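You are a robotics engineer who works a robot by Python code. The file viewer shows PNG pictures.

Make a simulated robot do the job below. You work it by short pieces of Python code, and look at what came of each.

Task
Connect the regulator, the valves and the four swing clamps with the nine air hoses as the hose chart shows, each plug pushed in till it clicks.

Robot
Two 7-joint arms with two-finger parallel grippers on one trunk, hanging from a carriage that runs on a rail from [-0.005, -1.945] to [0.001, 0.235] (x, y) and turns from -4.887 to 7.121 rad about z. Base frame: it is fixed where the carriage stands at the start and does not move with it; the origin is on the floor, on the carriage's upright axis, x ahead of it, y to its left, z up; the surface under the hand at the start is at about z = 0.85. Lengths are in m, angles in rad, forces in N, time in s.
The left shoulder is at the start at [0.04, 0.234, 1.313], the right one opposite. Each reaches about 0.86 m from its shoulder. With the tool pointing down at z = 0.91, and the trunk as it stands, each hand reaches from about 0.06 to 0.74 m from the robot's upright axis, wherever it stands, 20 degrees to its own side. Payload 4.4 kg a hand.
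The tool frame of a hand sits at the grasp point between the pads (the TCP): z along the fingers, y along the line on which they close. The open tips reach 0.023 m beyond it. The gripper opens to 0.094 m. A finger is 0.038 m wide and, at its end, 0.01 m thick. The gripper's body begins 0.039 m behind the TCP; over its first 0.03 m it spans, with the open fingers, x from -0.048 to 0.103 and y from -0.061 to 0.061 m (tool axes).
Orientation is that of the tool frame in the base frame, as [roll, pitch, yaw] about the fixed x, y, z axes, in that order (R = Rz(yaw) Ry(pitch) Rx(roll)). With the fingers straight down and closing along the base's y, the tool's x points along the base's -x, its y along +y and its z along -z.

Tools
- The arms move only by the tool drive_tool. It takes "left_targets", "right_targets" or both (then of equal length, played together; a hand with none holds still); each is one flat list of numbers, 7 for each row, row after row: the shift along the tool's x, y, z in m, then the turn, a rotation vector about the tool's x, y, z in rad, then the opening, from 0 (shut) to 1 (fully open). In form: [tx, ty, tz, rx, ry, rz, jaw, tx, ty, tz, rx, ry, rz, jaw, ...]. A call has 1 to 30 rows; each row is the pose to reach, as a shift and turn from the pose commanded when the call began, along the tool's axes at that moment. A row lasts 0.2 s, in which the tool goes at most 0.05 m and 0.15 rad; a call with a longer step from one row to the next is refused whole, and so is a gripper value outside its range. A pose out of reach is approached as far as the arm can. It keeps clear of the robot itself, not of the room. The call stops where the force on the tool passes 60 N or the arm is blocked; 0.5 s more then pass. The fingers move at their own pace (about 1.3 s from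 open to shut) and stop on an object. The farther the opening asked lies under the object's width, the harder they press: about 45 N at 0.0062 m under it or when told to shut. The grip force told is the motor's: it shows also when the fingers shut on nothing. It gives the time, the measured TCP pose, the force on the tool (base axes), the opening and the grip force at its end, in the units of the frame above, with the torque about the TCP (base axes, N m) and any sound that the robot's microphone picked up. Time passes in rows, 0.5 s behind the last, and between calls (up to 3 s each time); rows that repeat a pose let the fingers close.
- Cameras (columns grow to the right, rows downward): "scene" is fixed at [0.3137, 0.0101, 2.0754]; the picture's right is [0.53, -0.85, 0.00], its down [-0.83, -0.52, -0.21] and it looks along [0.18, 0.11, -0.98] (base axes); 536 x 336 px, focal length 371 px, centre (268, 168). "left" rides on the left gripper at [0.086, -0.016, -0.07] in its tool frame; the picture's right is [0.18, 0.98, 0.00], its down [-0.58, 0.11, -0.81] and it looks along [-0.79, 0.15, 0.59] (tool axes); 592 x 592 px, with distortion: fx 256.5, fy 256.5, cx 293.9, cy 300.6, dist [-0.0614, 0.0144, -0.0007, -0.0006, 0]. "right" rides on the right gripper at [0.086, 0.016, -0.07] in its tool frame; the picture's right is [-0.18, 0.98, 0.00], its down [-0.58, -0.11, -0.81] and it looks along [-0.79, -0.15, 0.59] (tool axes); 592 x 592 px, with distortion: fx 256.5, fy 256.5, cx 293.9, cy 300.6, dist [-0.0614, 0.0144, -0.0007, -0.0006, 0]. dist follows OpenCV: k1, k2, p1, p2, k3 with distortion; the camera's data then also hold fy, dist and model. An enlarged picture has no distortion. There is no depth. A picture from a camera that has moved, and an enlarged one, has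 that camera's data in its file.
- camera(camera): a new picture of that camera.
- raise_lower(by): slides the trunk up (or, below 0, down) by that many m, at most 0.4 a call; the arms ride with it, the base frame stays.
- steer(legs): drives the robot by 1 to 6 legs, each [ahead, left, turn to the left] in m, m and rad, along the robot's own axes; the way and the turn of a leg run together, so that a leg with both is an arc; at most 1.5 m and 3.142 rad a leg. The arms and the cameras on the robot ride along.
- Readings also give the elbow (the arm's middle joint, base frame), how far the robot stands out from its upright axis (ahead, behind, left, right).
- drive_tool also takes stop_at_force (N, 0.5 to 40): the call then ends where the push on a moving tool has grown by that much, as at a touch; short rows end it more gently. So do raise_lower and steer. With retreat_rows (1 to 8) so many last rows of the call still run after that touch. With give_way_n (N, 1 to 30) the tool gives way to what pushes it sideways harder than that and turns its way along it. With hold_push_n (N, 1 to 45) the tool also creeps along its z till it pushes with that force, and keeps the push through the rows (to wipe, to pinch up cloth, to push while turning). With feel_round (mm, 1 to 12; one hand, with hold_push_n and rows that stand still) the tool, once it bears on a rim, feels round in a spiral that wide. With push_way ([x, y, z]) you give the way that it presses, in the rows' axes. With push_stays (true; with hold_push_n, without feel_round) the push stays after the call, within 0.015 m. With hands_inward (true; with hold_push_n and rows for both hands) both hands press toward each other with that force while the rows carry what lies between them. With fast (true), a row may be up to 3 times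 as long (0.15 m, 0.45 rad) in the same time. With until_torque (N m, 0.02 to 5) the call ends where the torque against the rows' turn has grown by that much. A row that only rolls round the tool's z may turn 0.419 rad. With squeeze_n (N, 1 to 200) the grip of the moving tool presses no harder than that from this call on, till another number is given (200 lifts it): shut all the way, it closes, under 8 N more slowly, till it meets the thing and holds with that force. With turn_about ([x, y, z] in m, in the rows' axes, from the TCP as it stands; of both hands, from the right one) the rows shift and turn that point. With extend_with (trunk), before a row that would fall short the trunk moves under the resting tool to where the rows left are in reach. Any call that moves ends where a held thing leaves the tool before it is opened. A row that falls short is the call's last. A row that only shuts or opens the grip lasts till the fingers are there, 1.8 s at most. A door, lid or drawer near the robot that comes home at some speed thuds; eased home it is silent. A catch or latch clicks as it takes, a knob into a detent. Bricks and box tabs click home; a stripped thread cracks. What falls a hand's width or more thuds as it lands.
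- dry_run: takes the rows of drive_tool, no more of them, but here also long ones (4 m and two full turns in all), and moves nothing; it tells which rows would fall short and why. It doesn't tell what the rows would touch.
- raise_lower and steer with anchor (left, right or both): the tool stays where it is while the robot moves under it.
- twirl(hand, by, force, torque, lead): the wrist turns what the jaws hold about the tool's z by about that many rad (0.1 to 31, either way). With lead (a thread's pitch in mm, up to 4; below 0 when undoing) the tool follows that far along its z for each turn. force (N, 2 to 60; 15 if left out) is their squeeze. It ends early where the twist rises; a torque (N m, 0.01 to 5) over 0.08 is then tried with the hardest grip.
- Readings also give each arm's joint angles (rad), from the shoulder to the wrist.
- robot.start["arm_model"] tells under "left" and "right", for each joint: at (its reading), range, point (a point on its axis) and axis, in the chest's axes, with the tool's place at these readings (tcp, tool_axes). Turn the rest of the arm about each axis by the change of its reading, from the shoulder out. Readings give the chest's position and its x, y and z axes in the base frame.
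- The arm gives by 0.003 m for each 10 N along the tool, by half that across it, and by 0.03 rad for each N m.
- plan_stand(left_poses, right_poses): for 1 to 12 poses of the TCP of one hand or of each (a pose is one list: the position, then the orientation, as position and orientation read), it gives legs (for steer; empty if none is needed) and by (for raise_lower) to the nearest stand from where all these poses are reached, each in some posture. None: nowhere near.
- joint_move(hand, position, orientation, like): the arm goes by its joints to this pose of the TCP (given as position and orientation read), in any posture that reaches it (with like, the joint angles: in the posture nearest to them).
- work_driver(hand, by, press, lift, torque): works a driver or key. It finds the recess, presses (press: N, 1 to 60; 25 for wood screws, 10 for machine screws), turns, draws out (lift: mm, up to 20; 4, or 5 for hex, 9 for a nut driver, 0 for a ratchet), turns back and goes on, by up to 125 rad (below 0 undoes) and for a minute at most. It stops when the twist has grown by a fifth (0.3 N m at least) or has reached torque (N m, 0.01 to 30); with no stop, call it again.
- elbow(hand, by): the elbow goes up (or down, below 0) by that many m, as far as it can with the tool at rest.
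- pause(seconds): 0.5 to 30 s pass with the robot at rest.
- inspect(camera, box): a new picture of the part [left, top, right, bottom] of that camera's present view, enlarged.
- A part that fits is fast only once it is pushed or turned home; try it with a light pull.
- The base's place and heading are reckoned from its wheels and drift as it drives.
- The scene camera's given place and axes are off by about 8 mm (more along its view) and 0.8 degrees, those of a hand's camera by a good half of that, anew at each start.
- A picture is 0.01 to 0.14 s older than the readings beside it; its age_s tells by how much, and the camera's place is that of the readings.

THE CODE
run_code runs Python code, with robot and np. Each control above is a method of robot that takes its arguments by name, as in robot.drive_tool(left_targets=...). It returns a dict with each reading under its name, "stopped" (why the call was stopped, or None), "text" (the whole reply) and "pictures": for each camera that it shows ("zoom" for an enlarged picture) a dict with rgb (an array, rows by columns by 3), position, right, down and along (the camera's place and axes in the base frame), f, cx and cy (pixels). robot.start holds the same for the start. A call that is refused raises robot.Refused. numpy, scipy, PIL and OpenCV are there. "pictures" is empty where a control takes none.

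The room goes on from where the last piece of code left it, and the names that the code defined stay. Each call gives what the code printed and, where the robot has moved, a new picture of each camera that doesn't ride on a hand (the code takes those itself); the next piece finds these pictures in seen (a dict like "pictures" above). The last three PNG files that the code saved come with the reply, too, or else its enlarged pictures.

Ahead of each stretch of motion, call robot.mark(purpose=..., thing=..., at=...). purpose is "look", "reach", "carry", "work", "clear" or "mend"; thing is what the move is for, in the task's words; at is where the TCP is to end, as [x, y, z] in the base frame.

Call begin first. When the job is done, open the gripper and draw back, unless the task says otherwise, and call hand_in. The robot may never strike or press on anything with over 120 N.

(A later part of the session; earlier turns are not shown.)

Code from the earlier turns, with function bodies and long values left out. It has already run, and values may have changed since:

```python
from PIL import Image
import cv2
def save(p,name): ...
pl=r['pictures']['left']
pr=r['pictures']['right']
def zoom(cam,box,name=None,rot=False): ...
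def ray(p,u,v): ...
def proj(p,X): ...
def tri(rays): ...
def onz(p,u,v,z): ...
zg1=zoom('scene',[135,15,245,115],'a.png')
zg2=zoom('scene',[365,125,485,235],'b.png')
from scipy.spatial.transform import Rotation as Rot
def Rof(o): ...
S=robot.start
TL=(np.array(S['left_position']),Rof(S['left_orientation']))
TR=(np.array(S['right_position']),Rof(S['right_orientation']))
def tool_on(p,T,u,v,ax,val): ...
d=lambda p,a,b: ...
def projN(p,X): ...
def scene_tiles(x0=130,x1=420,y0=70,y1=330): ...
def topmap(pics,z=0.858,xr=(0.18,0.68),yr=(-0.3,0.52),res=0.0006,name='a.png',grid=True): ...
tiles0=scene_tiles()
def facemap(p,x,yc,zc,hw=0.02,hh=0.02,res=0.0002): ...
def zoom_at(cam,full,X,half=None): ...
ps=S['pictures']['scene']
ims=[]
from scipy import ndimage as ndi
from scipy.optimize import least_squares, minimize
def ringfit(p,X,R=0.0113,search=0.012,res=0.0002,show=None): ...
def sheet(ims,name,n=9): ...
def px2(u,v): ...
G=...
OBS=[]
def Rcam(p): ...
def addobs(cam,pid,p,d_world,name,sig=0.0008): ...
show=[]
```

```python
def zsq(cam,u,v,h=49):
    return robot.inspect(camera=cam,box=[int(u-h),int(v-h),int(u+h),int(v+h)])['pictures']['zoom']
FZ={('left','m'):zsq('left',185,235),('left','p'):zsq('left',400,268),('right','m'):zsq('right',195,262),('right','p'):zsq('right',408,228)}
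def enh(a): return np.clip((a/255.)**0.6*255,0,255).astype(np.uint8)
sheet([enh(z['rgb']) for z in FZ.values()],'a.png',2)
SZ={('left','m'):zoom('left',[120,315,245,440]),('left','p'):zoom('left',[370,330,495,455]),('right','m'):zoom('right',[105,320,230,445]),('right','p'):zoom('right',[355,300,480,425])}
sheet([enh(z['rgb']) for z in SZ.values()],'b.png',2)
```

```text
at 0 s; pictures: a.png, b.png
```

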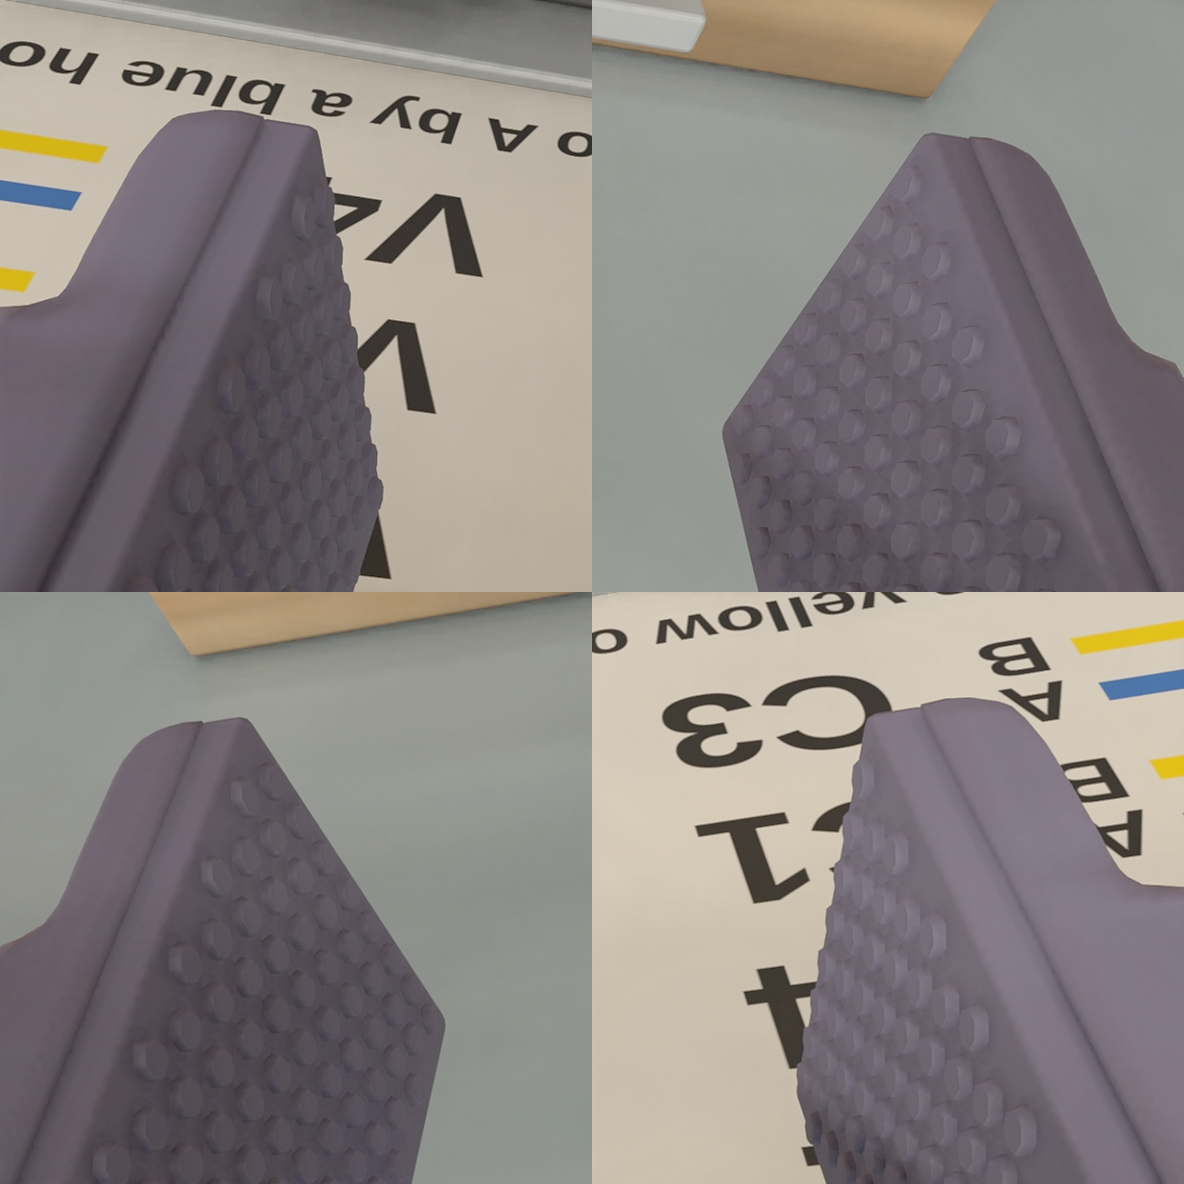

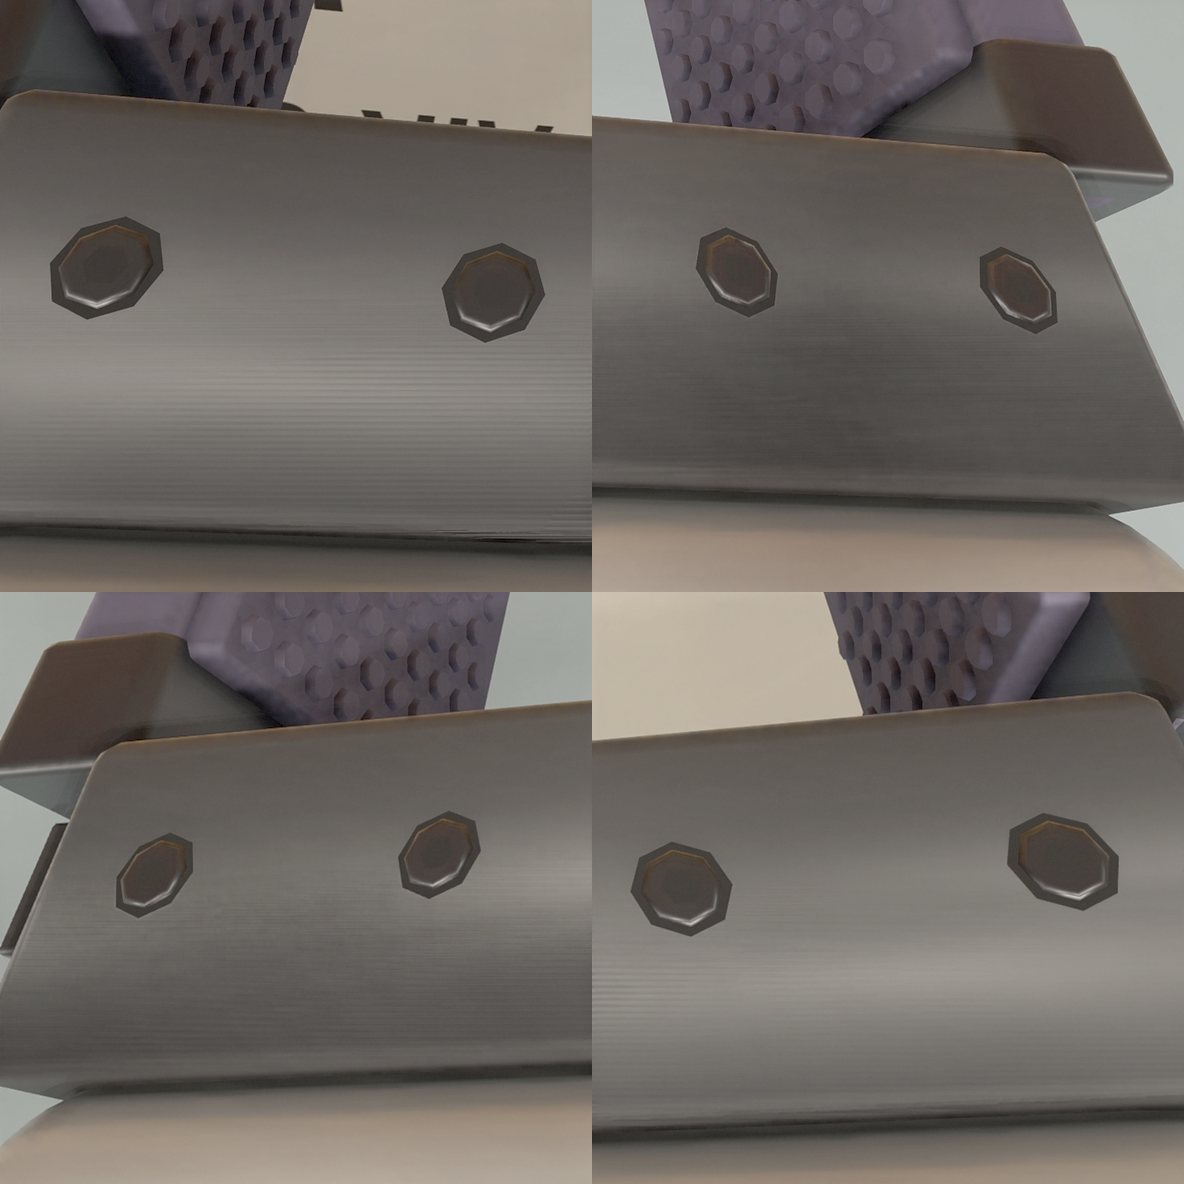

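```python
def nomR(side):
    s=1 if side=='left' else -1
    M=np.array([[0.1845*s,0.9828,0],[-0.581,0.109*s,-0.8064],[-0.7925,0.149*s,0.5913]]).T
    U,_,Vt=np.linalg.svd(M); return U@Vt
NOM={'left':(np.array([0.086,-0.016,-0.07]),nomR('left')),'right':(np.array([0.086,0.016,-0.07]),nomR('right'))}
TOBS=[]
def addt(cam,p,u,v,name,sy,sig):
    o,d=ray(p,u,v); TOBS.append(dict(cam=cam,d=Rcam(p).T@d,name=name,sy=sy,sig=sig))
addt('left',FZ['left','m'],315,129,'near',-1,0.002); addt('left',FZ['left','m'],381,497,'far',-1,0.004)
addt('left',FZ['left','p'],929-592,133,'near',1,0.002); addt('left',FZ['left','p'],722-592,432,'far',1,0.002)
addt('right',FZ['right','m'],246,718-592,'near',-1,0.002); addt('right',FZ['right','m'],445,1023-592,'far',-1,0.002)
addt('right',FZ['right','p'],870-592,715-592,'near',1,0.002); addt('right',FZ['right','p'],798-592,1082-592,'far',1,0.004)
addt('left',SZ['left','m'],107,268,'s1',-1,0.001); addt('left',SZ['left','m'],493.5,292.5,'s2',-1,0.001)
addt('left',SZ['left','p'],737-592,272,'s2',1,0.001); addt('left',SZ['left','p'],1018.5-592,290,'s1',1,0.001)
addt('right',SZ['right','m'],154.5,875-592,'s1',-1,0.001); addt('right',SZ['right','m'],440,854.5-592,'s2',-1,0.001)
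addt('right',SZ['right','p'],681.5-592,889-592,'s2',1,0.001); addt('right',SZ['right','p'],1063-592,861.5-592,'s1',1,0.001)
TP0=dict(near=(0.0185,0.0472,0.0225),far=(-0.0185,0.0472,0.0225),s1=(0.025,0.045,-0.045),s2=(0.025,0.025,-0.045))
TPS=dict(near=(0.0007,0.0005,0.0007),far=(0.0007,0.0005,0.0007),s1=(0.01,0.01,0.01),s2=(0.01,0.01,0.01))
PORTS=list(G['scene'].keys())
# ports in the panel's frame: (y,z) from shape numbers
def portpos(q):
    x0,y0,z0,yaw,dv,dab,cy,cz,dc,dcab,iny,inz,oy,oz=q
    D={}
    for i in range(4):
        D['V%dA'%(i+1)]=(-i*dv,dab); D['V%dB'%(i+1)]=(-i*dv,0)
        D['C%dA'%(i+1)]=(cy-i*dc,cz); D['C%dB'%(i+1)]=(cy-i*dc-dcab,cz)
    D['IN']=(iny,inz); D['OUT']=(oy,oz)
    return {k:np.array([x0-np.sin(yaw)*y,y0+np.cos(yaw)*y,z0+z]) for k,(y,z) in D.items()}
Q0=np.array([0.586,0.2,1.015,0,0.07,0.05,0.164,-0.13,0.16,0.06,0.075,0.025,0.205,0.0])
FREE={}   # extra world points: name -> (initial, sigma z prior or None)
CAL={}
def campose(cam,o,R,cal=None):
    d=(cal or CAL)[cam]; return o+R@d[:3],R@Rot.from_rotvec(d[3:]).as_matrix()
def solve(verbose=True,sp=0.0006,sr=0.0012):
    pids=sorted({(o['cam'],o['pid']) for o in OBS if o['cam']!='scene'}); fn=list(FREE); tn=list(TP0)
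    def unpack(x):
        cal={c:x[6*i:6*i+6] for i,c in enumerate(('scene','left','right'))}; k=18
        q=x[k:k+14]; k+=14; tp={n:x[k+3*i:k+3*i+3] for i,n in enumerate(tn)}; k+=3*len(tn)
        pe={p:x[k+6*i:k+6*i+6] for i,p in enumerate(pids)}; k+=6*len(pids)
        fp={n:x[k+3*i:k+3*i+3] for i,n in enumerate(fn)}; k+=3*len(fn)
        return cal,q,tp,pe,fp,x[k]
    def res(x,parts=False):
        cal,q,tp,pe,fp,zt=unpack(x); P=portpos(q); P.update(fp); r=[]; r2=[]; cache={}
        for o in OBS:
            key=(o['cam'],o['pid'])
            if key not in cache:
                c,R=campose(o['cam'],o['o'],o['R'],cal)
                if key in pe: c=c+pe[key][:3]; R=Rot.from_rotvec(pe[key][3:]).as_matrix()@R
                cache[key]=(c,R)
            c,R=cache[key]; v=R.T@(P[o['name']]-c); r.append((v/np.linalg.norm(v)-o['d'])/o['sig'])
        for o in TOBS:
            c,R=campose(o['cam'],*NOM[o['cam']],cal); v=R.T@(tp[o['name']]*[1,o['sy'],1]-c); r2.append((v/np.linalg.norm(v)-o['d'])/o['sig'])
        pr_=[cal['scene']/[.006,.006,.012,.01,.01,.01],cal['left']/([.004]*3+[.007]*3),cal['right']/([.004]*3+[.007]*3)]
        pr_+=[(tp[n]-TP0[n])/TPS[n] for n in tn]+[pe[p]/([sp]*3+[sr]*3) for p in pids]
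        pr_+=[np.array([(q[4]-0.07)/0.0003,(q[5]-0.05)/0.0003,(q[9]-0.06)/0.0003,(zt-ZT0[0])/ZT0[1]])]
        pr_+=[np.array([(fp[n][2]-zt-FREE[n][1])/0.0005]) for n in fn if FREE[n][1] is not None]
        if parts: return r,r2
        return np.concatenate(r+r2+pr_)
    x0=np.concatenate([np.zeros(18),Q0]+[TP0[n] for n in tn]+[np.zeros(6*len(pids))]+[FREE[n][0] for n in fn]+[[0.85]])
    s=least_squares(res,x0,x_scale=0.001,loss='soft_l1',f_scale=2.0)
    cal,q,tp,pe,fp,zt=unpack(s.x); CAL.update(cal)
    global PP,QQ,TPE,PE,FP,ZT
    PP=portpos(q);QQ=q;TPE=tp;PE=pe;FP=fp;ZT=zt
    if verbose:
        sd=np.sqrt(np.diag(np.linalg.inv(s.jac.T@s.jac))); r,r2=res(s.x,True)
        print('rms',np.sqrt(np.mean(np.square(r))),np.sqrt(np.mean(np.square(r2))),'worst',[(OBS[i]['cam'],OBS[i]['pid'],OBS[i]['name'],round(np.linalg.norm(r[i]),1)) for i in np.argsort([-np.linalg.norm(a) for a in r])[:4]])
        for i,c in enumerate(cal): print(c,cal[c],'sd',sd[6*i:6*i+6])
        print('q',q,'\nsd',sd[18:32]); print('tool pts',tp); print('table',zt,sd[-1])
        for p in pe: print(p,pe[p])
ZT0=[0.85,0.01]
solve()
```

```text
rms 0.07052351315075546 0.28896416363320615 worst [('scene', 0, 'C2A', np.float64(0.3)), ('scene', 0, 'V4A', np.float64(0.2)), ('scene', 0, 'C4B', np.float64(0.2)), ('scene', 0, 'V2A', np.float64(0.2))]
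scene [-0.0011 -0.0098 -0.0125 -0.0045 -0.0069  0.0054] sd [0.0018 0.0019 0.0018 0.0017 0.0016 0.0017]
left [-0.0004 -0.0006  0.0039  0.0064 -0.0075  0.001 ] sd [0.0003 0.0006 0.001  0.0016 0.0018 0.0011]
right [-0.0019  0.0018  0.0035 -0.0037  0.0048  0.0022] sd [0.0002 0.0006 0.001  0.0015 0.0017 0.001 ]
q [ 0.5865  0.2002  1.0178 -0.0035  0.0699  0.05    0.1649 -0.1303  0.1599  0.0599  0.0749  0.0251  0.2049 -0.0001] 
sd [0.001  0.0006 0.0015 0.0016 0.0001 0.0002 0.0005 0.0008 0.0004 0.0002 0.0003 0.0009 0.0007 0.0012]
tool pts {'near': array([0.0186, 0.0473, 0.0224]), 'far': array([-0.0183,  0.0473,  0.0225]), 's1': array([ 0.0261,  0.0389, -0.0478]), 's2': array([ 0.0261,  0.0213, -0.0478])}
table 0.85 0.01
('left', 0) [-0.0003  0.     -0.     -0.0001  0.0004 -0.0004]
('right', 0) [ 0.0002 -0.0001 -0.     -0.0001 -0.0003  0.0001]
at 0 s; pictures: none, as the robot has not moved
```

```python
def cor(cam,p):
    c,R=campose(cam,np.array(p['position']),Rcam(p)); q=dict(p); q['position']=c; q['right'],q['down'],q['along']=R.T; q['cam']=cam; return q
DIM=dict(R=0.008,L=0.026,r=0.0037,l=0.013)
def axis_of(yaw,pitch): return np.array([np.cos(yaw)*np.cos(pitch),np.sin(yaw)*np.cos(pitch),np.sin(pitch)])
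def contour(p,P,a,D=None):
    """points on the plug's outline, with a second point just outside each"""
    D=D or DIM; c=p['position']; pts=[];nrm=[]
    w=c-P; n1=w-(w@a)*a; dist=np.linalg.norm(n1); n1/=dist; n2=np.cross(a,n1); sc=w@a
    def side(R,s0,s1,n):
        ca=R/dist; sa=np.sqrt(1-ca*ca)
        for sg in(1,-1):
            m=ca*n1+sg*sa*n2
            for s in np.linspace(s0,s1,n): pts.append(P+s*a+R*m); nrm.append(m)
    side(D['R'],-D['L']+0.002,-0.002,12)
    for s,sg in((0,1),(-D['L'],-1)):
        facing=(sc-s)*sg>0
        for t in np.linspace(-1.25,1.25,9):   # near half of each end circle is always seen
            m=np.cos(t)*n1+np.sin(t)*n2; pts.append(P+s*a+D['R']*m); nrm.append(sg*a)
    s0=0.002 if sc>0 else min(0.002+(D['R']-D['r'])*(-sc)/dist*1.5,D['l']-0.004)
    side(D['r'],s0,D['l']-0.003,5)
    return np.array(pts),np.array(nrm)
def prep(p,blur):
    lab=cv2.cvtColor(p['rgb'],cv2.COLOR_RGB2LAB).astype(np.float32); lab[...,0]*=0.5
    f=ndi.gaussian_filter(lab,(blur,blur,0)); return np.gradient(f,axis=1),np.gradient(f,axis=0)
def edgescore(p,g,P,a,D=None):
    pts,nr=contour(p,P,a,D); uv=projN(p,pts)
    # image normal: across the contour's own direction
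    tan=np.where(np.abs(nr@a)[:,None]>0.5,np.cross(a,pts-P),a); tan/=np.linalg.norm(tan,axis=1,keepdims=True)
    t=projN(p,pts+1e-4*tan)-uv; t/=np.linalg.norm(t,axis=1,keepdims=True)+1e-12
    v=np.stack([ndi.map_coordinates(g[0][...,k],[uv[:,1],uv[:,0]],order=1)*-t[:,1]+ndi.map_coordinates(g[1][...,k],[uv[:,1],uv[:,0]],order=1)*t[:,0] for k in range(3)],-1)
    return np.sqrt(np.linalg.norm(v,axis=1)).mean()
def nm(f,x0,st,it=600):
    x0=np.array(x0,float); st=np.array(st,float)
    r=minimize(lambda u:f(x0+u*st),np.zeros(len(x0)),method='Nelder-Mead',options=dict(initial_simplex=np.vstack([np.zeros(len(x0)),np.eye(len(x0))]),xatol=0.01,fatol=1e-4,maxiter=it))
    return x0+r.x*st,-r.fun
def drawplug(p,P,a,size=296):
    im=p['rgb'].copy(); pts,_=contour(p,P,a); c=proj(p,P-0.008*a); s=np.linalg.norm(proj(p,P+0.032*p['right'])-proj(p,P))
    M=np.array([[size/2/s,0,size/2-c[0]*size/2/s],[0,size/2/s,size/2-c[1]*size/2/s]]); im=cv2.warpAffine(enh(im),M,(size,size),flags=cv2.INTER_CUBIC)
    for u in projN(p,np.vstack([pts,P+DIM['l']*a])): cv2.circle(im,tuple(int(round(k)) for k in M@[u[0],u[1],1]),1,(255,0,0),-1)
    return im
def fitplug(pics,P,yaw,pitch=0.0,free='xyw',search=0.005,show=None,dims=False,sblur=(0.001,0.0004)):
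    x=np.array([*P,yaw,pitch,DIM['R'],DIM['L'],DIM['r']]); idx=['xyzwp'.index(c) for c in free]+([5,6,7] if dims else [])
    ppm=[np.linalg.norm(proj(p,P+0.001*p['right'])-proj(p,P))/0.001 for p in pics]
    for lev,b in enumerate(sblur):
        gs=[prep(p,max(0.8,b*k)) for p,k in zip(pics,ppm)]
        def sc(x): 
            D=dict(DIM,R=x[5],L=x[6],r=x[7]); return np.mean([edgescore(p,g,x[:3],axis_of(x[3],x[4]),D) for p,g in zip(pics,gs)])
        if lev==0 and search>0:
            best=max(((sc(x+[dx,dy,0,dw,0,0,0,0]),dx,dy,dw) for dx in np.arange(-search,search+1e-6,0.00167) for dy in np.arange(-search,search+1e-6,0.00167) for dw in(-0.12,0,0.12)))
            x[[0,1,3]]+=best[1:]
        st=np.array([.001,.001,.001,.04,.04,.0004,.0006,.0003])[idx]
        def f(u): y=x.copy(); y[idx]=u; return -sc(y)
        x[idx],s=nm(f,x[idx],st)
    if show is not None:
        for p in pics: show.append(drawplug(p,x[:3],axis_of(x[3],x[4])))
    return x,s
psc,plc,prc=cor('scene',ps),cor('left',pl),cor('right',pr)
tiles0c=[cor('scene',t) for t in tiles0]
_=topmap([psc]+tiles0c,name='map.png')
```

```text
at 0 s; pictures: map.png
```

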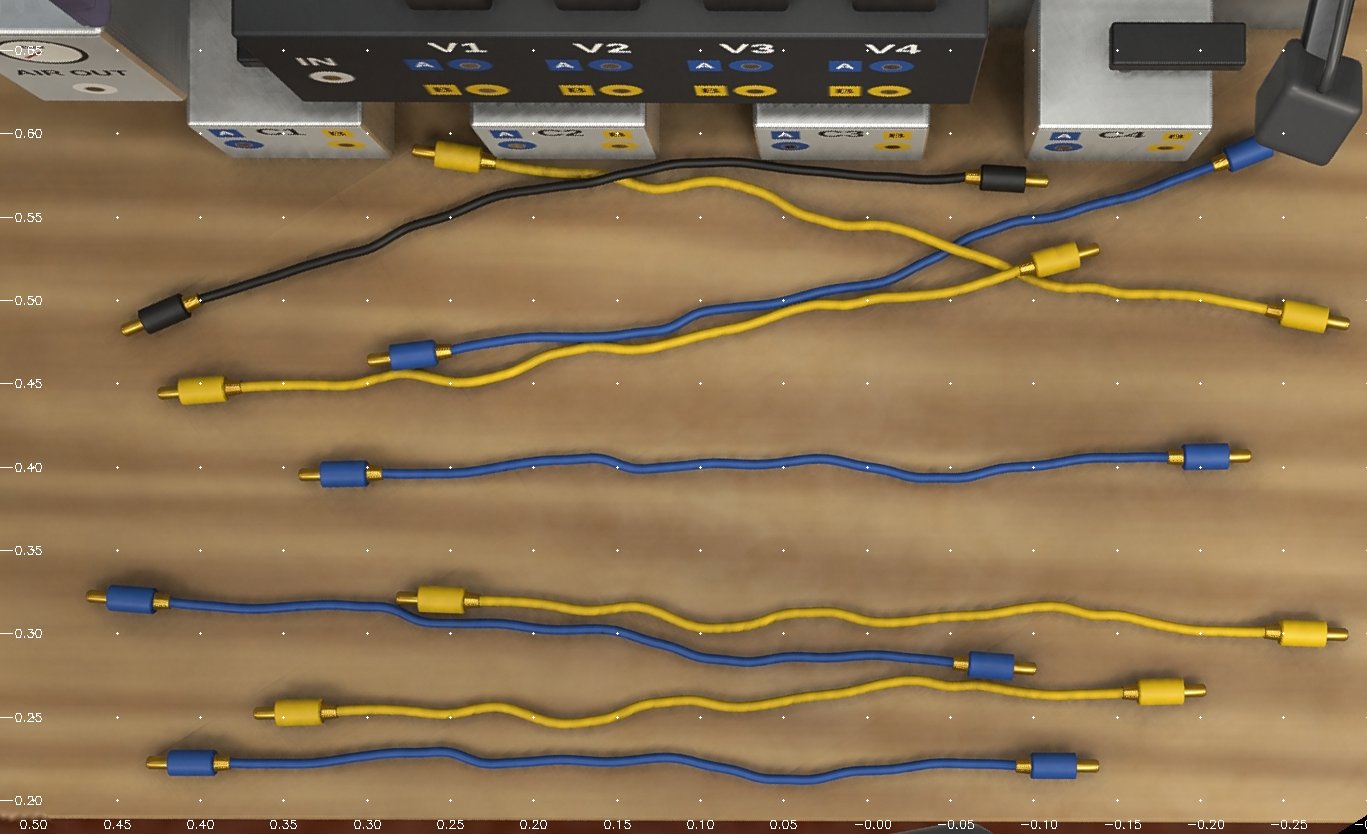

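```python
def m2w(u,v,z=0.858): return np.array([0.68-v*0.0006,0.52-u*0.0006,z])
def guess(tip,fer):
    t,f=m2w(*tip),m2w(*fer); a=(t-f)/np.linalg.norm(t-f); return t-0.013*a,np.arctan2(a[1],a[0])
PL=dict(KL=((122,331),(200,299)),KR=((1048,182),(967,177)),Y1L=((413,151),(494,163)),Y1R=((1349,324),(1268,310)),B1L=((368,360),(450,350)),Y2L=((159,394),(241,387)),Y2R=((1098,249),(1020,270)),
 B2L=((299,474),(381,474)),B2R=((1251,456),(1170,458)),Y3L=((397,598),(478,601)),Y3R=((1348,635),(1266,632)),B3L=((87,596),(169,602)),B3R=((1036,668),(954,663)),Y4L=((254,714),(336,712)),Y4R=((1206,690),(1124,694)),B4L=((147,762),(229,764)),B4R=((1099,766),(1017,766)))
def zc(cam,X,half=None):
    full={'scene':psc}.get(cam) or cor(cam,robot.camera(camera=cam)['pictures'][cam])
    return cor(cam,zoom_at(cam,full,X,half))
show=[]
for n,cams in (('KL',('scene','left')),('KR',('scene','left','right')),('Y2R',('scene','right')),('Y1R',('scene','right'))):
    P,w=guess(*PL[n]); pics=[zc(c,P) for c in cams]
    x,s=fitplug(pics,P,w,free='xyzwp',search=0.002,show=show,dims=True); print(n,x,s)
sheet(show,'a.png',5)
```

```text
KL [0.4874 0.4352 0.8536 1.9907 0.0569 0.0078 0.0276 0.0014] 3.153111595122601
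KR [ 0.5725 -0.0955  0.8554 -1.6521  0.0965  0.0078  0.0271  0.0013] 2.7270754609167214
Y2R [ 0.5267 -0.1258  0.8602 -1.329  -0.0296  0.0077  0.0266  0.0011] 3.479694508235458
Y1R [ 0.4871 -0.2744  0.8622 -1.7852  0.1017  0.0077  0.0263  0.0013] 3.5874895737031194
at 0 s; pictures: a.png
```

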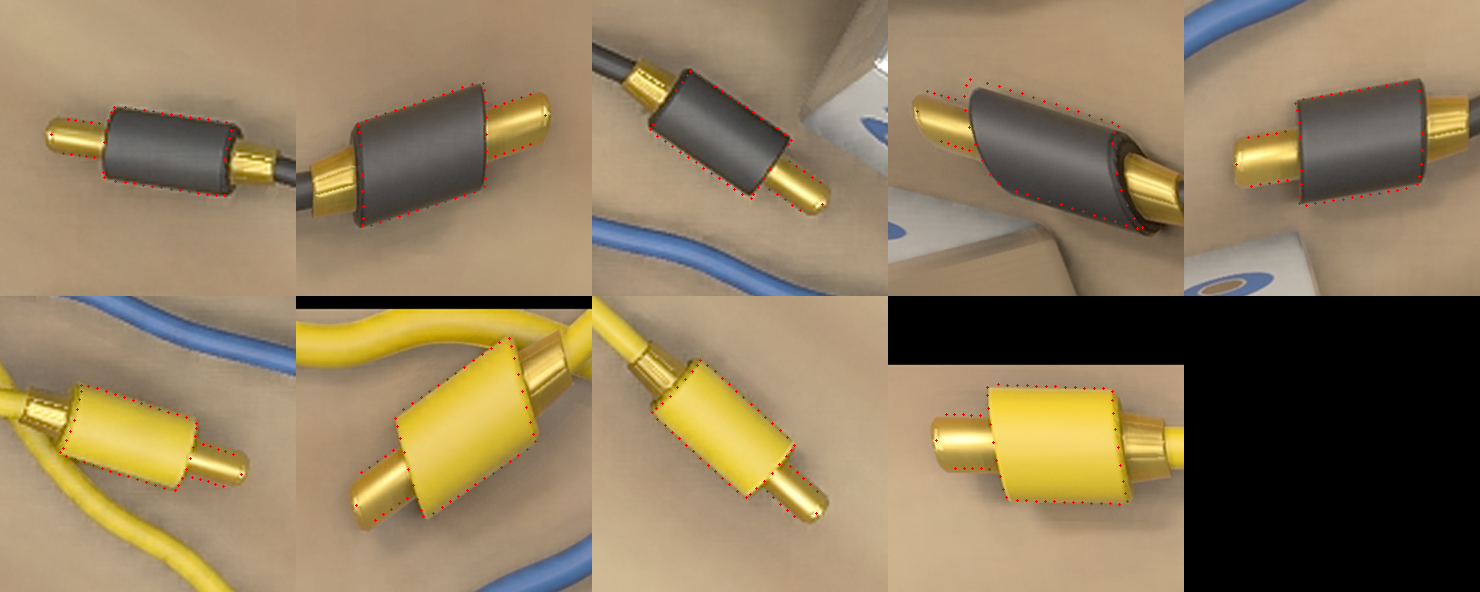

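```python
DIM.update(R=0.00775,L=0.027,r=0.0035,l=0.014)
for n,cams in (('KL',('scene','left')),('KR',('scene','left','right')),('Y1R',('scene','right'))):
    P,w=guess(*PL[n])
    for c in cams:
        raw=zoom_at(c,{'scene':psc,'left':plc,'right':prc}[c],P); pc=cor(c,raw)
        x,s=fitplug([pc],P,w,free='xyw',search=0.004); C=x[:3]-0.0135*axis_of(x[3],0)
        u=proj(pc,C); addobs(c,0,raw,ray(raw,*u)[1],n,0.0005); print(n,c,x[:4],s)
    FREE[n]=(C,DIM['R'])
solve()
from scipy.interpolate import CubicSpline, PchipInterpolator
from scipy.spatial.transform import Slerp
UP=np.array([0,0,1.])
def Rg(yaw,th):
    a=axis_of(yaw,0); z=a*np.sin(th)-UP*np.cos(th); x=-a*np.cos(th)-UP*np.sin(th); return np.stack([x,np.cross(z,x),z],1)
def grasp_pose(P,yaw,th,gF=0.0015,gL=0.0007,zt=None):
    a=axis_of(yaw,0); T=np.array(P,float)-a*(gF+0.019*np.cos(th)+0.023*np.sin(th)); T[2]=(ZT if zt is None else zt)+gL+0.019*np.sin(th)+0.023*np.cos(th)
    return T,Rg(yaw,th)
ST={}; JAW={'left':1.0,'right':1.0}; LAST=S
def upd(r):
    global LAST
    if 'left_position' in r:
        LAST=r
        for h in('left','right'): ST[h]=(np.array(r[h+'_position']),Rof(r[h+'_orientation']))
upd(S)
CMD={h:ST[h] for h in ST}
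def path(start,wps,j0,vp=0.042,vr=0.125,n=None,nmin=2):
    """wps: list of (pos,R,jaw). Smooth rows through them, easing in and out."""
    Ps=np.array([start[0]]+[w[0] for w in wps]); Rs=Rot.from_matrix([start[1]]+[w[1] for w in wps]); Js=[j0]+[w[2] for w in wps]
    seg=np.maximum(np.maximum(np.linalg.norm(np.diff(Ps,axis=0),axis=1)/vp,(Rs[:-1].inv()*Rs[1:]).magnitude()/vr),1e-3)
    u=np.r_[0,np.cumsum(seg)]; sp=PchipInterpolator(u,Ps); sl=Slerp(u,Rs)
    uu=np.linspace(0,u[-1],600); pp=sp(uu); rr=sl(uu)
    c=np.r_[0,np.cumsum(np.maximum(np.maximum(np.linalg.norm(np.diff(pp,axis=0),axis=1)/vp,(rr[:-1].inv()*rr[1:]).magnitude()/vr),1e-9))]
    N=n or max(nmin,int(np.ceil(c[-1]+2.2)))
    w=np.ones(N); e=[0.3,0.65]
    for i,k in enumerate(e):
        if N>2*i+1: w[i]=min(w[i],k+0.1); w[-1-i]=min(w[-1-i],k)
    f=np.cumsum(w)/w.sum(); ut=np.clip(np.interp(f*c[-1],c,uu),0,u[-1])
    return [(sp(t),sl(t).as_matrix(),float(np.interp(t,u,Js))) for t in ut]
def flat(ref,poses):
    out=[]
    for p,R,j in poses: out+=list(ref[1].T@(p-ref[0]))+list(Rot.from_matrix(ref[1].T@R).as_rotvec())+[float(np.clip(j,0,1))]
    return [float(v) for v in out]
def dry(h,poses):
    r=robot.dry_run(**{h+'_targets':flat(CMD[h],poses)}); print(r['text']); return r
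def brief(r,hs):
    print('t',r.get('time_s'),'stopped',r['stopped'])
    for h in hs:
        e=ST[h][0]-CMD[h][0]; er=Rot.from_matrix(ST[h][1]@CMD[h][1].T).as_rotvec()
        print(h,ST[h][0],'err',e,er,'F',r[h+'_wrist_force'],'open',r[h+'_opening'],r[h+'_grasp_force'],'q',r[h+'_joint angles'])
    known=('time_s','left_','right_','trunk','robot x','stands','chest')
    for l in r['text'].split('\n'):
        if not l.startswith(known): print('  >',l)
def play(left=None,right=None,**kw):
    todo={h:p for h,p in(('left',left),('right',right)) if p}; N=max(map(len,todo.values()))
    for h in todo: todo[h]=todo[h]+[todo[h][-1]]*(N-len(todo[h]))
    k=int(np.ceil(N/30)); cuts=np.linspace(0,N,k+1).astype(int)
    for a,b in zip(cuts[:-1],cuts[1:]):
        r=robot.drive_tool(**{h+'_targets':flat(CMD[h],p[a:b]) for h,p in todo.items()},**kw); upd(r)
        for h,p in todo.items(): CMD[h]=(p[b-1][0],p[b-1][1]); JAW[h]=p[b-1][2]
        brief(r,todo)
        if r['stopped']: break
    return r
def go(h,wps,vp=0.042,vr=0.125,**kw): return play(**{h:path(CMD[h],wps,JAW[h],vp,vr)},**kw)
deg=np.radians
psc,plc,prc=cor('scene',ps),cor('left',pl),cor('right',pr)
P,w=guess(*PL['KL']); P[2]=ZT+DIM['R']; x,s=fitplug([zc('scene',P),zc('left',P)],P,w); print(x)
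KLp,KLw=x[:3],x[3]
T,R=grasp_pose(KLp,KLw,deg(21)); print(T)
wps=[(np.array([0.47,0.37,1.15]),Rg(1.2,deg(12)),0.6),(T+[-0.01,0,0.05],R,0.42)]
pp=path(CMD['left'],wps,1.0); print(len(pp)); dry('left',pp+[(T,R,0.42),(np.array([0.45,0.5,1.1]),Rg(1.5,deg(21)),0),(np.array([0.45,0.53,1.38]),Rg(0.8,deg(21)),0),(np.array([0.45,0.5,1.1]),Rg(0.2,deg(21)),0),(PP['OUT']+[-0.03,0,0.02],Rg(0,deg(21)),0)])
```

```text
KL scene [0.4873 0.4331 0.858  1.9537] 3.1332354093894352
KL left [0.4874 0.4338 0.858  1.9736] 2.374854093642721
KR scene [ 0.5722 -0.0947  0.858  -1.6341] 3.580300678780136
KR left [ 0.573  -0.0932  0.858  -1.6332] 2.2946929144754975
KR right [ 0.5719 -0.0954  0.858  -1.6309] 2.6748919536997766
Y1R scene [ 0.4879 -0.2749  0.858  -1.761 ] 3.615721990471601
Y1R right [ 0.4876 -0.2748  0.858  -1.7614] 2.671604516642967
rms 0.07441098252089891 0.29005994774148913 worst [('scene', 0, 'KR', np.float64(0.3)), ('scene', 0, 'KL', np.float64(0.3)), ('scene', 0, 'C2A', np.float64(0.2)), ('scene', 0, 'V4A', np.float64(0.2))]
scene [-0.0011 -0.0099 -0.0125 -0.0045 -0.007   0.0054] sd [0.0017 0.0019 0.0018 0.0016 0.0015 0.0016]
left [-0.0004 -0.0006  0.0039  0.0063 -0.0076  0.0009] sd [0.0003 0.0006 0.001  0.0016 0.0017 0.0011]
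right [-0.0019  0.0018  0.0035 -0.0038  0.0049  0.0022] sd [0.0002 0.0006 0.001  0.0015 0.0017 0.001 ]
q [ 0.5865  0.2001  1.0179 -0.0035  0.0699  0.05    0.1649 -0.1302  0.1599  0.0599  0.0749  0.0251  0.2048 -0.    ] 
sd [0.001  0.0006 0.0015 0.0015 0.0001 0.0002 0.0005 0.0007 0.0004 0.0002 0.0003 0.0009 0.0007 0.0011]
tool pts {'near': array([0.0186, 0.0473, 0.0224]), 'far': array([-0.0183,  0.0474,  0.0225]), 's1': array([ 0.0262,  0.0388, -0.0478]), 's2': array([ 0.0261,  0.0213, -0.0478])}
table 0.8473227493287713 0.0022552271798644877
('left', 0) [-0.0003  0.     -0.     -0.0002  0.0004 -0.0004]
('right', 0) [ 0.0002 -0.0001 -0.     -0.     -0.0003  0.    ]
[0.4876 0.4343 0.8551 1.9742 0.     0.0077 0.027  0.0035]
[0.4984 0.409  0.8763]
19
every row is in reach
at 0 s; pictures: scene, 116_zoom.png, 117_zoom.png, 119_zoom.png
```

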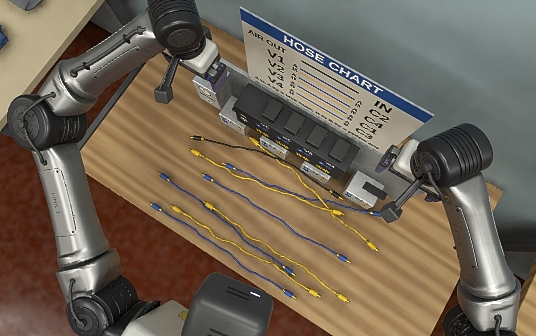

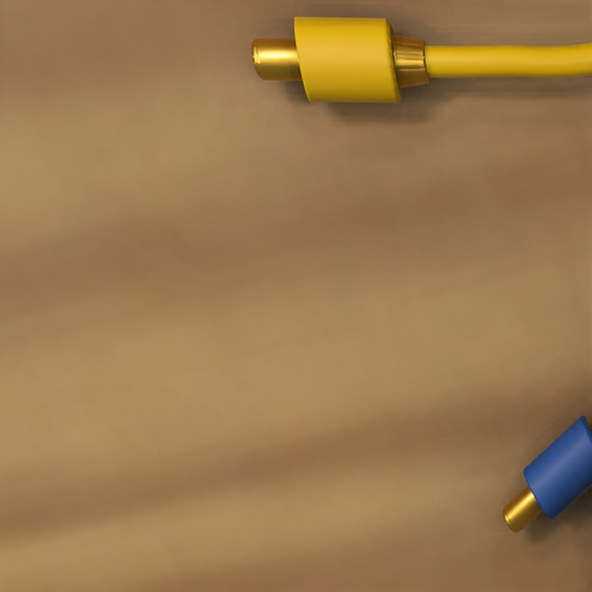

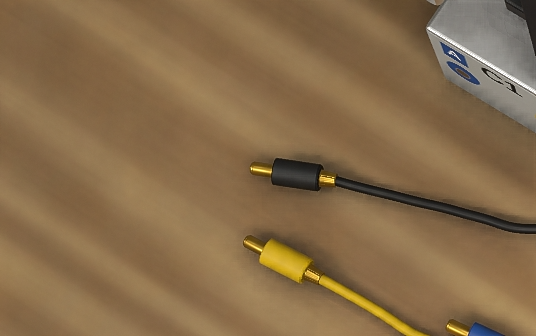

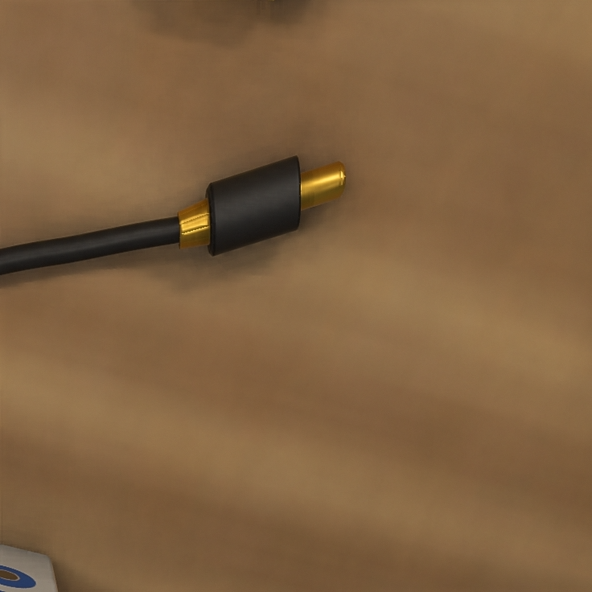

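```python
import itertools
def boxpts(c,R,h): return np.array([c+R@(np.array(s)*h) for s in itertools.product((-1,1),repeat=3)])
EDG=[(i,j) for i in range(8) for j in range(i) if bin(i^j).count('1')==1]
def handboxes(side,op=0.094):
    c,R=NOM[side]; I=np.eye(3); B={}
    B['cam']=boxpts(c-R[:,2]*0.013,R,[0.013,0.013,0.012])
    B['body']=boxpts(np.array([0,0,-0.068]),I,[0.026,0.049,0.029])
    B['block']=boxpts(np.array([-0.036,0,-0.078]),I,[0.012,0.022,0.018])
    for s in(-1,1): B['f%d'%s]=boxpts(np.array([0,s*(op/2+0.006),-0.005]),I,[0.019,0.006,0.028])
    return B
def overlay(p,T,side,op=0.094,k=2):
    im=cv2.resize(enh(p['rgb']),None,fx=k,fy=k,interpolation=cv2.INTER_CUBIC)
    for n,b in handboxes(side,op).items():
        uv=(projN(p,T[0]+b@T[1].T)*k+(k-1)/2).round().astype(int)
        for i,j in EDG: cv2.line(im,tuple(map(int,uv[i])),tuple(map(int,uv[j])),(0,255,0),1)
    return im
Image.fromarray(np.vstack([overlay(cor('scene',zg1),TL,'left'),overlay(cor('scene',zg2),TR,'right')])).save('a.png')
```

```text
at 0 s; pictures: a.png
```

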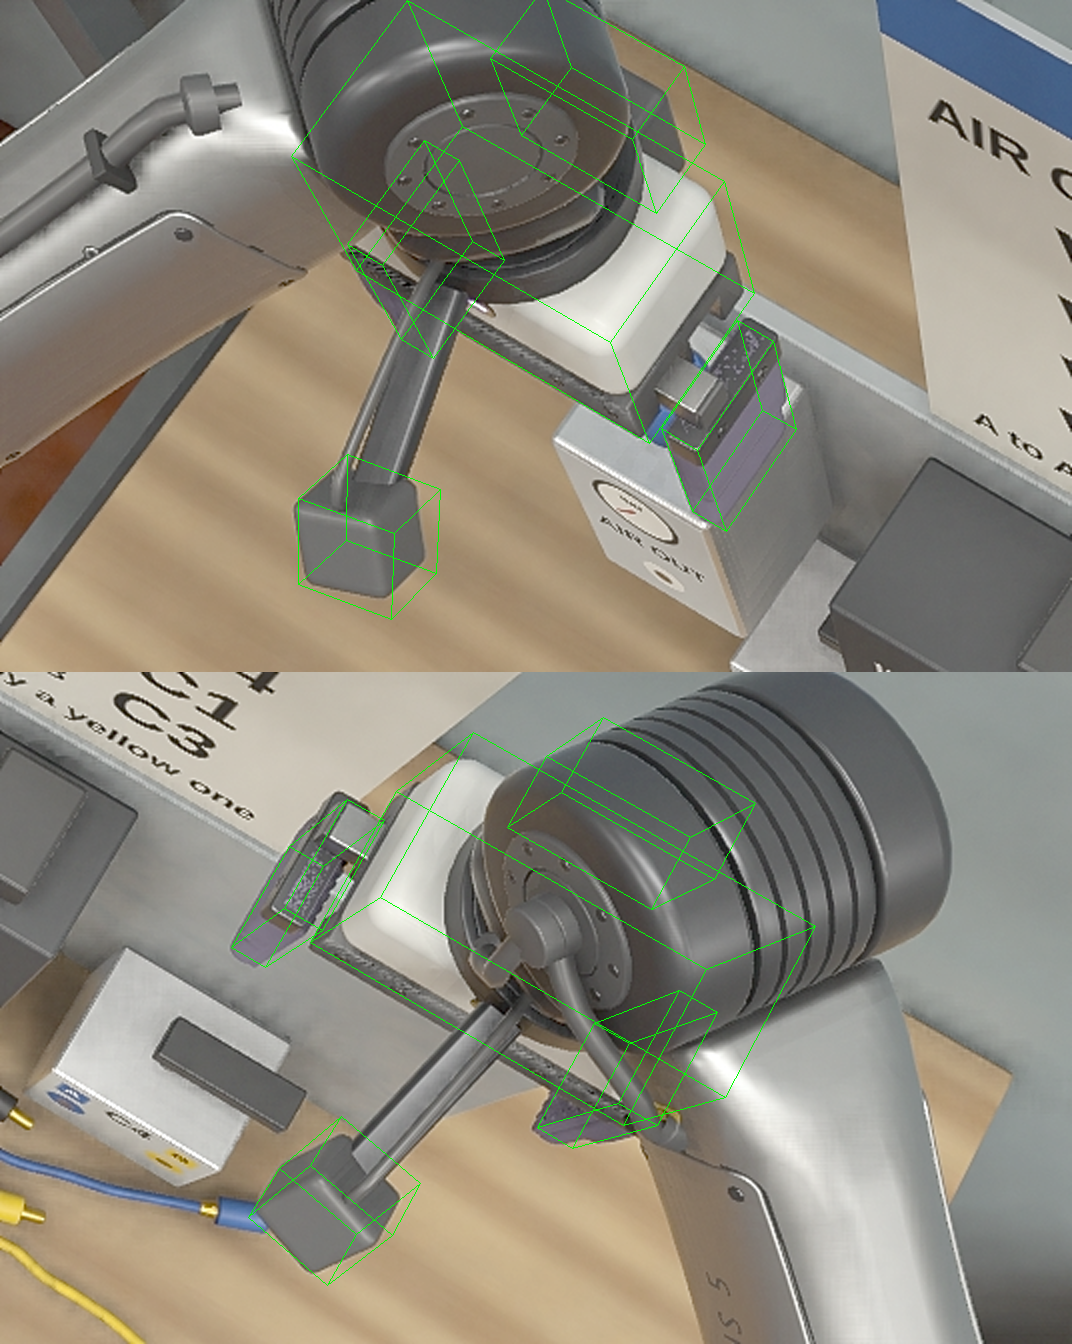

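```python
def extent(side,T,R,op=0.035):
    return {n:(round(float((T+b@R.T)[:,0].max()),4),round(float((T+b@R.T)[:,2].min()),4)) for n,b in handboxes(side,op).items()}
print(extent('left',T,R))
T2,R2=grasp_pose(KLp,KLw-0.06,deg(21)); print(extent('left',T2,R2))
for uv in [(316,38),(333,47),(341,72),(336,85)]: print(uv,tool_on(cor('scene',zg1),TL,*uv,0,-0.048))
```

```text
{'cam': (0.5807, 0.8977), 'body': (0.5666, 0.9034), 'block': (0.5233, 0.9409), 'f-1': (0.5371, 0.848), 'f1': (0.4939, 0.848)}
{'cam': (0.5727, 0.8977), 'body': (0.5629, 0.9034), 'block': (0.5216, 0.9409), 'f-1': (0.5346, 0.848), 'f1': (0.4903, 0.848)}
(316, 38) [-0.048  -0.0015 -0.0748]
(333, 47) [-0.048  -0.0125 -0.0755]
(341, 72) [-0.048  -0.0132 -0.052 ]
(336, 85) [-0.048  -0.0061 -0.0325]
at 0 s; pictures: none, as the robot has not moved
```

```python
T,R=T2,R2
robot.mark(purpose='reach',thing='black hose, left plug',at=T.tolist())
r=go('left',[(np.array([0.465,0.38,1.15]),Rg(1.15,deg(12)),0.6),(T+[-0.008,0,0.035],R,0.42)])
def shot(h):
    p=robot.camera(camera=h)['pictures'][h]; return p
p=shot('left'); Tl=ST['left']
print(Tl[1].T@(p['position']-Tl[0]),Rot.from_matrix(NOM['left'][1].T@Tl[1].T@Rcam(p)).as_rotvec())
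print(ST['right'],LAST['robot x, y, heading'],LAST['chest position'])
save(p,'a.png')
```

```text
t 4.4 stopped None
left [0.4881 0.4091 0.9116] err [-0.0008  0.0007  0.0003] [-0.0026 -0.0003  0.0026] F [-0.3, -0.8, -0.4] open 0.039 0.0 q [1.403, 0.888, -2.061, 1.559, 1.276, -1.281, 2.728]
  > left joints allow a turn about the tool's z of: [5.76, -0.349]
[ 0.0851 -0.0156 -0.0675] [ 0.0004 -0.0015  0.0009]
(array([ 0.5604, -0.1382,  1.422 ]), array([[-1.    ,  0.0016, -0.001 ],
       [ 0.0016,  1.    , -0.0006],
       [ 0.001 , -0.0006, -1.    ]])) [0.0003, -0.003, -0.002] [-0.0008, 0.0002, 1.313]
at 4 s; pictures: scene, a.png
```

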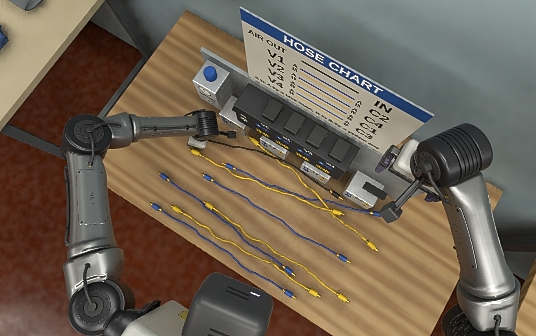

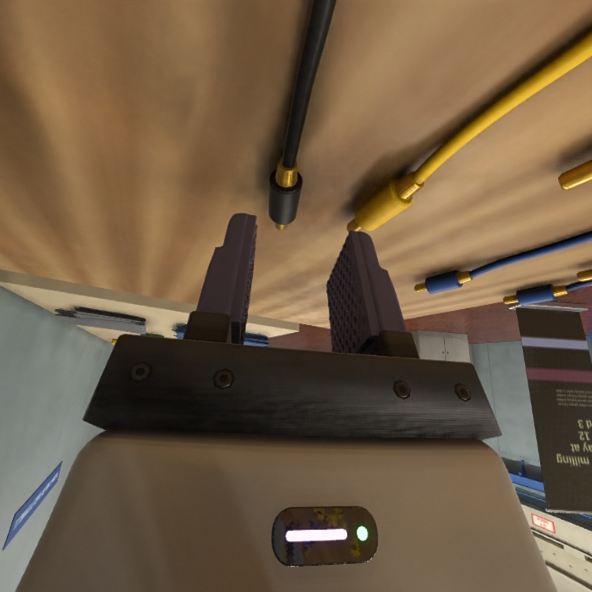

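```python
def tcp_est(h,p,cmdw=1.0):
    Rc=Rcam(p)@NOM[h][1].T; Tc=p['position']-Rc@NOM[h][0]
    w=np.array([1.0,0.4,cmdw]); T=np.average([ST[h][0],Tc,CMD[h][0]],0,w); R=Rot.from_matrix([ST[h][1],Rc,CMD[h][1]]).mean([1,1,0.3*cmdw]).as_matrix()
    return T,R
def repose(h,p,TT):
    q=dict(p); q['position']=TT[0]+TT[1]@NOM[h][0]; q['right'],q['down'],q['along']=(TT[1]@NOM[h][1]).T; return q
class View:
    def __init__(s,h,cmdw=1.0):
        s.h=h; p=robot.camera(camera=h)['pictures'][h]
        if h=='scene': s.T=None; s.raw=p
        else: s.T=tcp_est(h,p,cmdw); s.raw=repose(h,p,s.T)
        s.full=cor(h,s.raw); s.pid=0 if h=='scene' else LAST['time_s']
    def z(s,X,half=None):
        p=zoom_at(s.h,s.full,X,half); s.zraw=p if s.h=='scene' else repose(s.h,p,s.T); return cor(s.h,s.zraw)
    def sees(s,X,m=25):
        if (np.array(X)-s.full['position'])@s.full['along']<0.02: return False
        u,v=proj(s.full,X); H,W=s.full['rgb'].shape[:2]; return m<u<W-m and m<v<H-m
# start views: mean of the reading and the camera's own place
for h,T0,p in(('left',TL,pl),('right',TR,pr)):
    Rc=Rcam(p)@NOM[h][1].T; Tc=p['position']-Rc@NOM[h][0]; Tm=(np.average([T0[0],Tc],0,[1,0.4]),Rot.from_matrix([T0[1],Rc]).mean().as_matrix())
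    for o in OBS:
        if o['cam']==h and o['pid']==0: o['o']=Tm[0]+Tm[1]@NOM[h][0]; o['R']=Tm[1]@NOM[h][1]
V=View('left'); VS=View('scene'); show=[]
def addplug(V,n,P,w,show=None,sig=None,half=None):
    pc=V.z(P,half); x,s=fitplug([pc],P,w,free='xyw',search=0.0034,show=show); C=x[:3]-0.0135*axis_of(x[3],0)
    addobs(V.h,V.pid,V.zraw,ray(V.zraw,*proj(pc,C))[1],n,sig or 0.0005); FREE.setdefault(n,(C,DIM['R'])); print(n,V.h,x[:4],round(s,2)); return x
addplug(V,'KL',KLp,KLw,show,0.002)
for n in('Y2L','B3L','B4L'):
    P,w=guess(*PL[n]); P[2]=ZT+DIM['R']
    x,s=fitplug([cor('scene',t) for t in tiles0 if (30<proj(cor('scene',t),P)[0]<506 and 30<proj(cor('scene',t),P)[1]<306)][:1],P,w,show=show); print(n,x[:4],s)
    t=[t for t in tiles0 if (30<proj(cor('scene',t),P)[0]<506 and 30<proj(cor('scene',t),P)[1]<306)][0]
    C=x[:3]-0.0135*axis_of(x[3],0); addobs('scene',0,t,ray(t,*proj(cor('scene',t),C))[1],n,0.0005)
    addplug(V,n,x[:3],x[3],show,0.002)
sheet(show,'a.png',4)
solve(sp=0.0007,sr=0.0012)
```

```text
KL left [0.4854 0.4374 0.8551 1.9775] 1.23
Y2L [0.4461 0.412  0.8551 1.6074] 3.6190159503713564
Y2L left [0.4437 0.4135 0.8551 1.5959] 1.32
B3L [0.3222 0.4548 0.8551 1.4588] 3.481020251930834
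B3L left [0.3227 0.4535 0.8551 1.4808] 1.54
numpy/_core/fromnumeric.py:3860: RuntimeWarning: Mean of empty slice.
  return _methods._mean(a, axis=axis, dtype=dtype,
numpy/_core/_methods.py:144: RuntimeWarning: invalid value encountered in scalar divide
  ret = ret.dtype.type(ret / rcount)
B4L [0.2175 0.4138 0.8551 1.4264] nan
Traceback (most recent call last):
  File "code20", line 32, in <module>
    t=[t for t in tiles0 if (30<proj(cor('scene',t),P)[0]<506 and 30<proj(cor('scene',t),P)[1]<306)][0]
      ~~~~~~~~~~~~~~~~~~~~~~~~~~~~~~~~~~~~~~~~~~~~~~~~~~~~~~~~~~~~~~~~~~~~~~~~~~~~~~~~~~~~~~~~~~~~~~^^^
IndexError: list index out of range
at 4 s; pictures: 127_zoom.png, 128_zoom.png, 129_zoom.png
```

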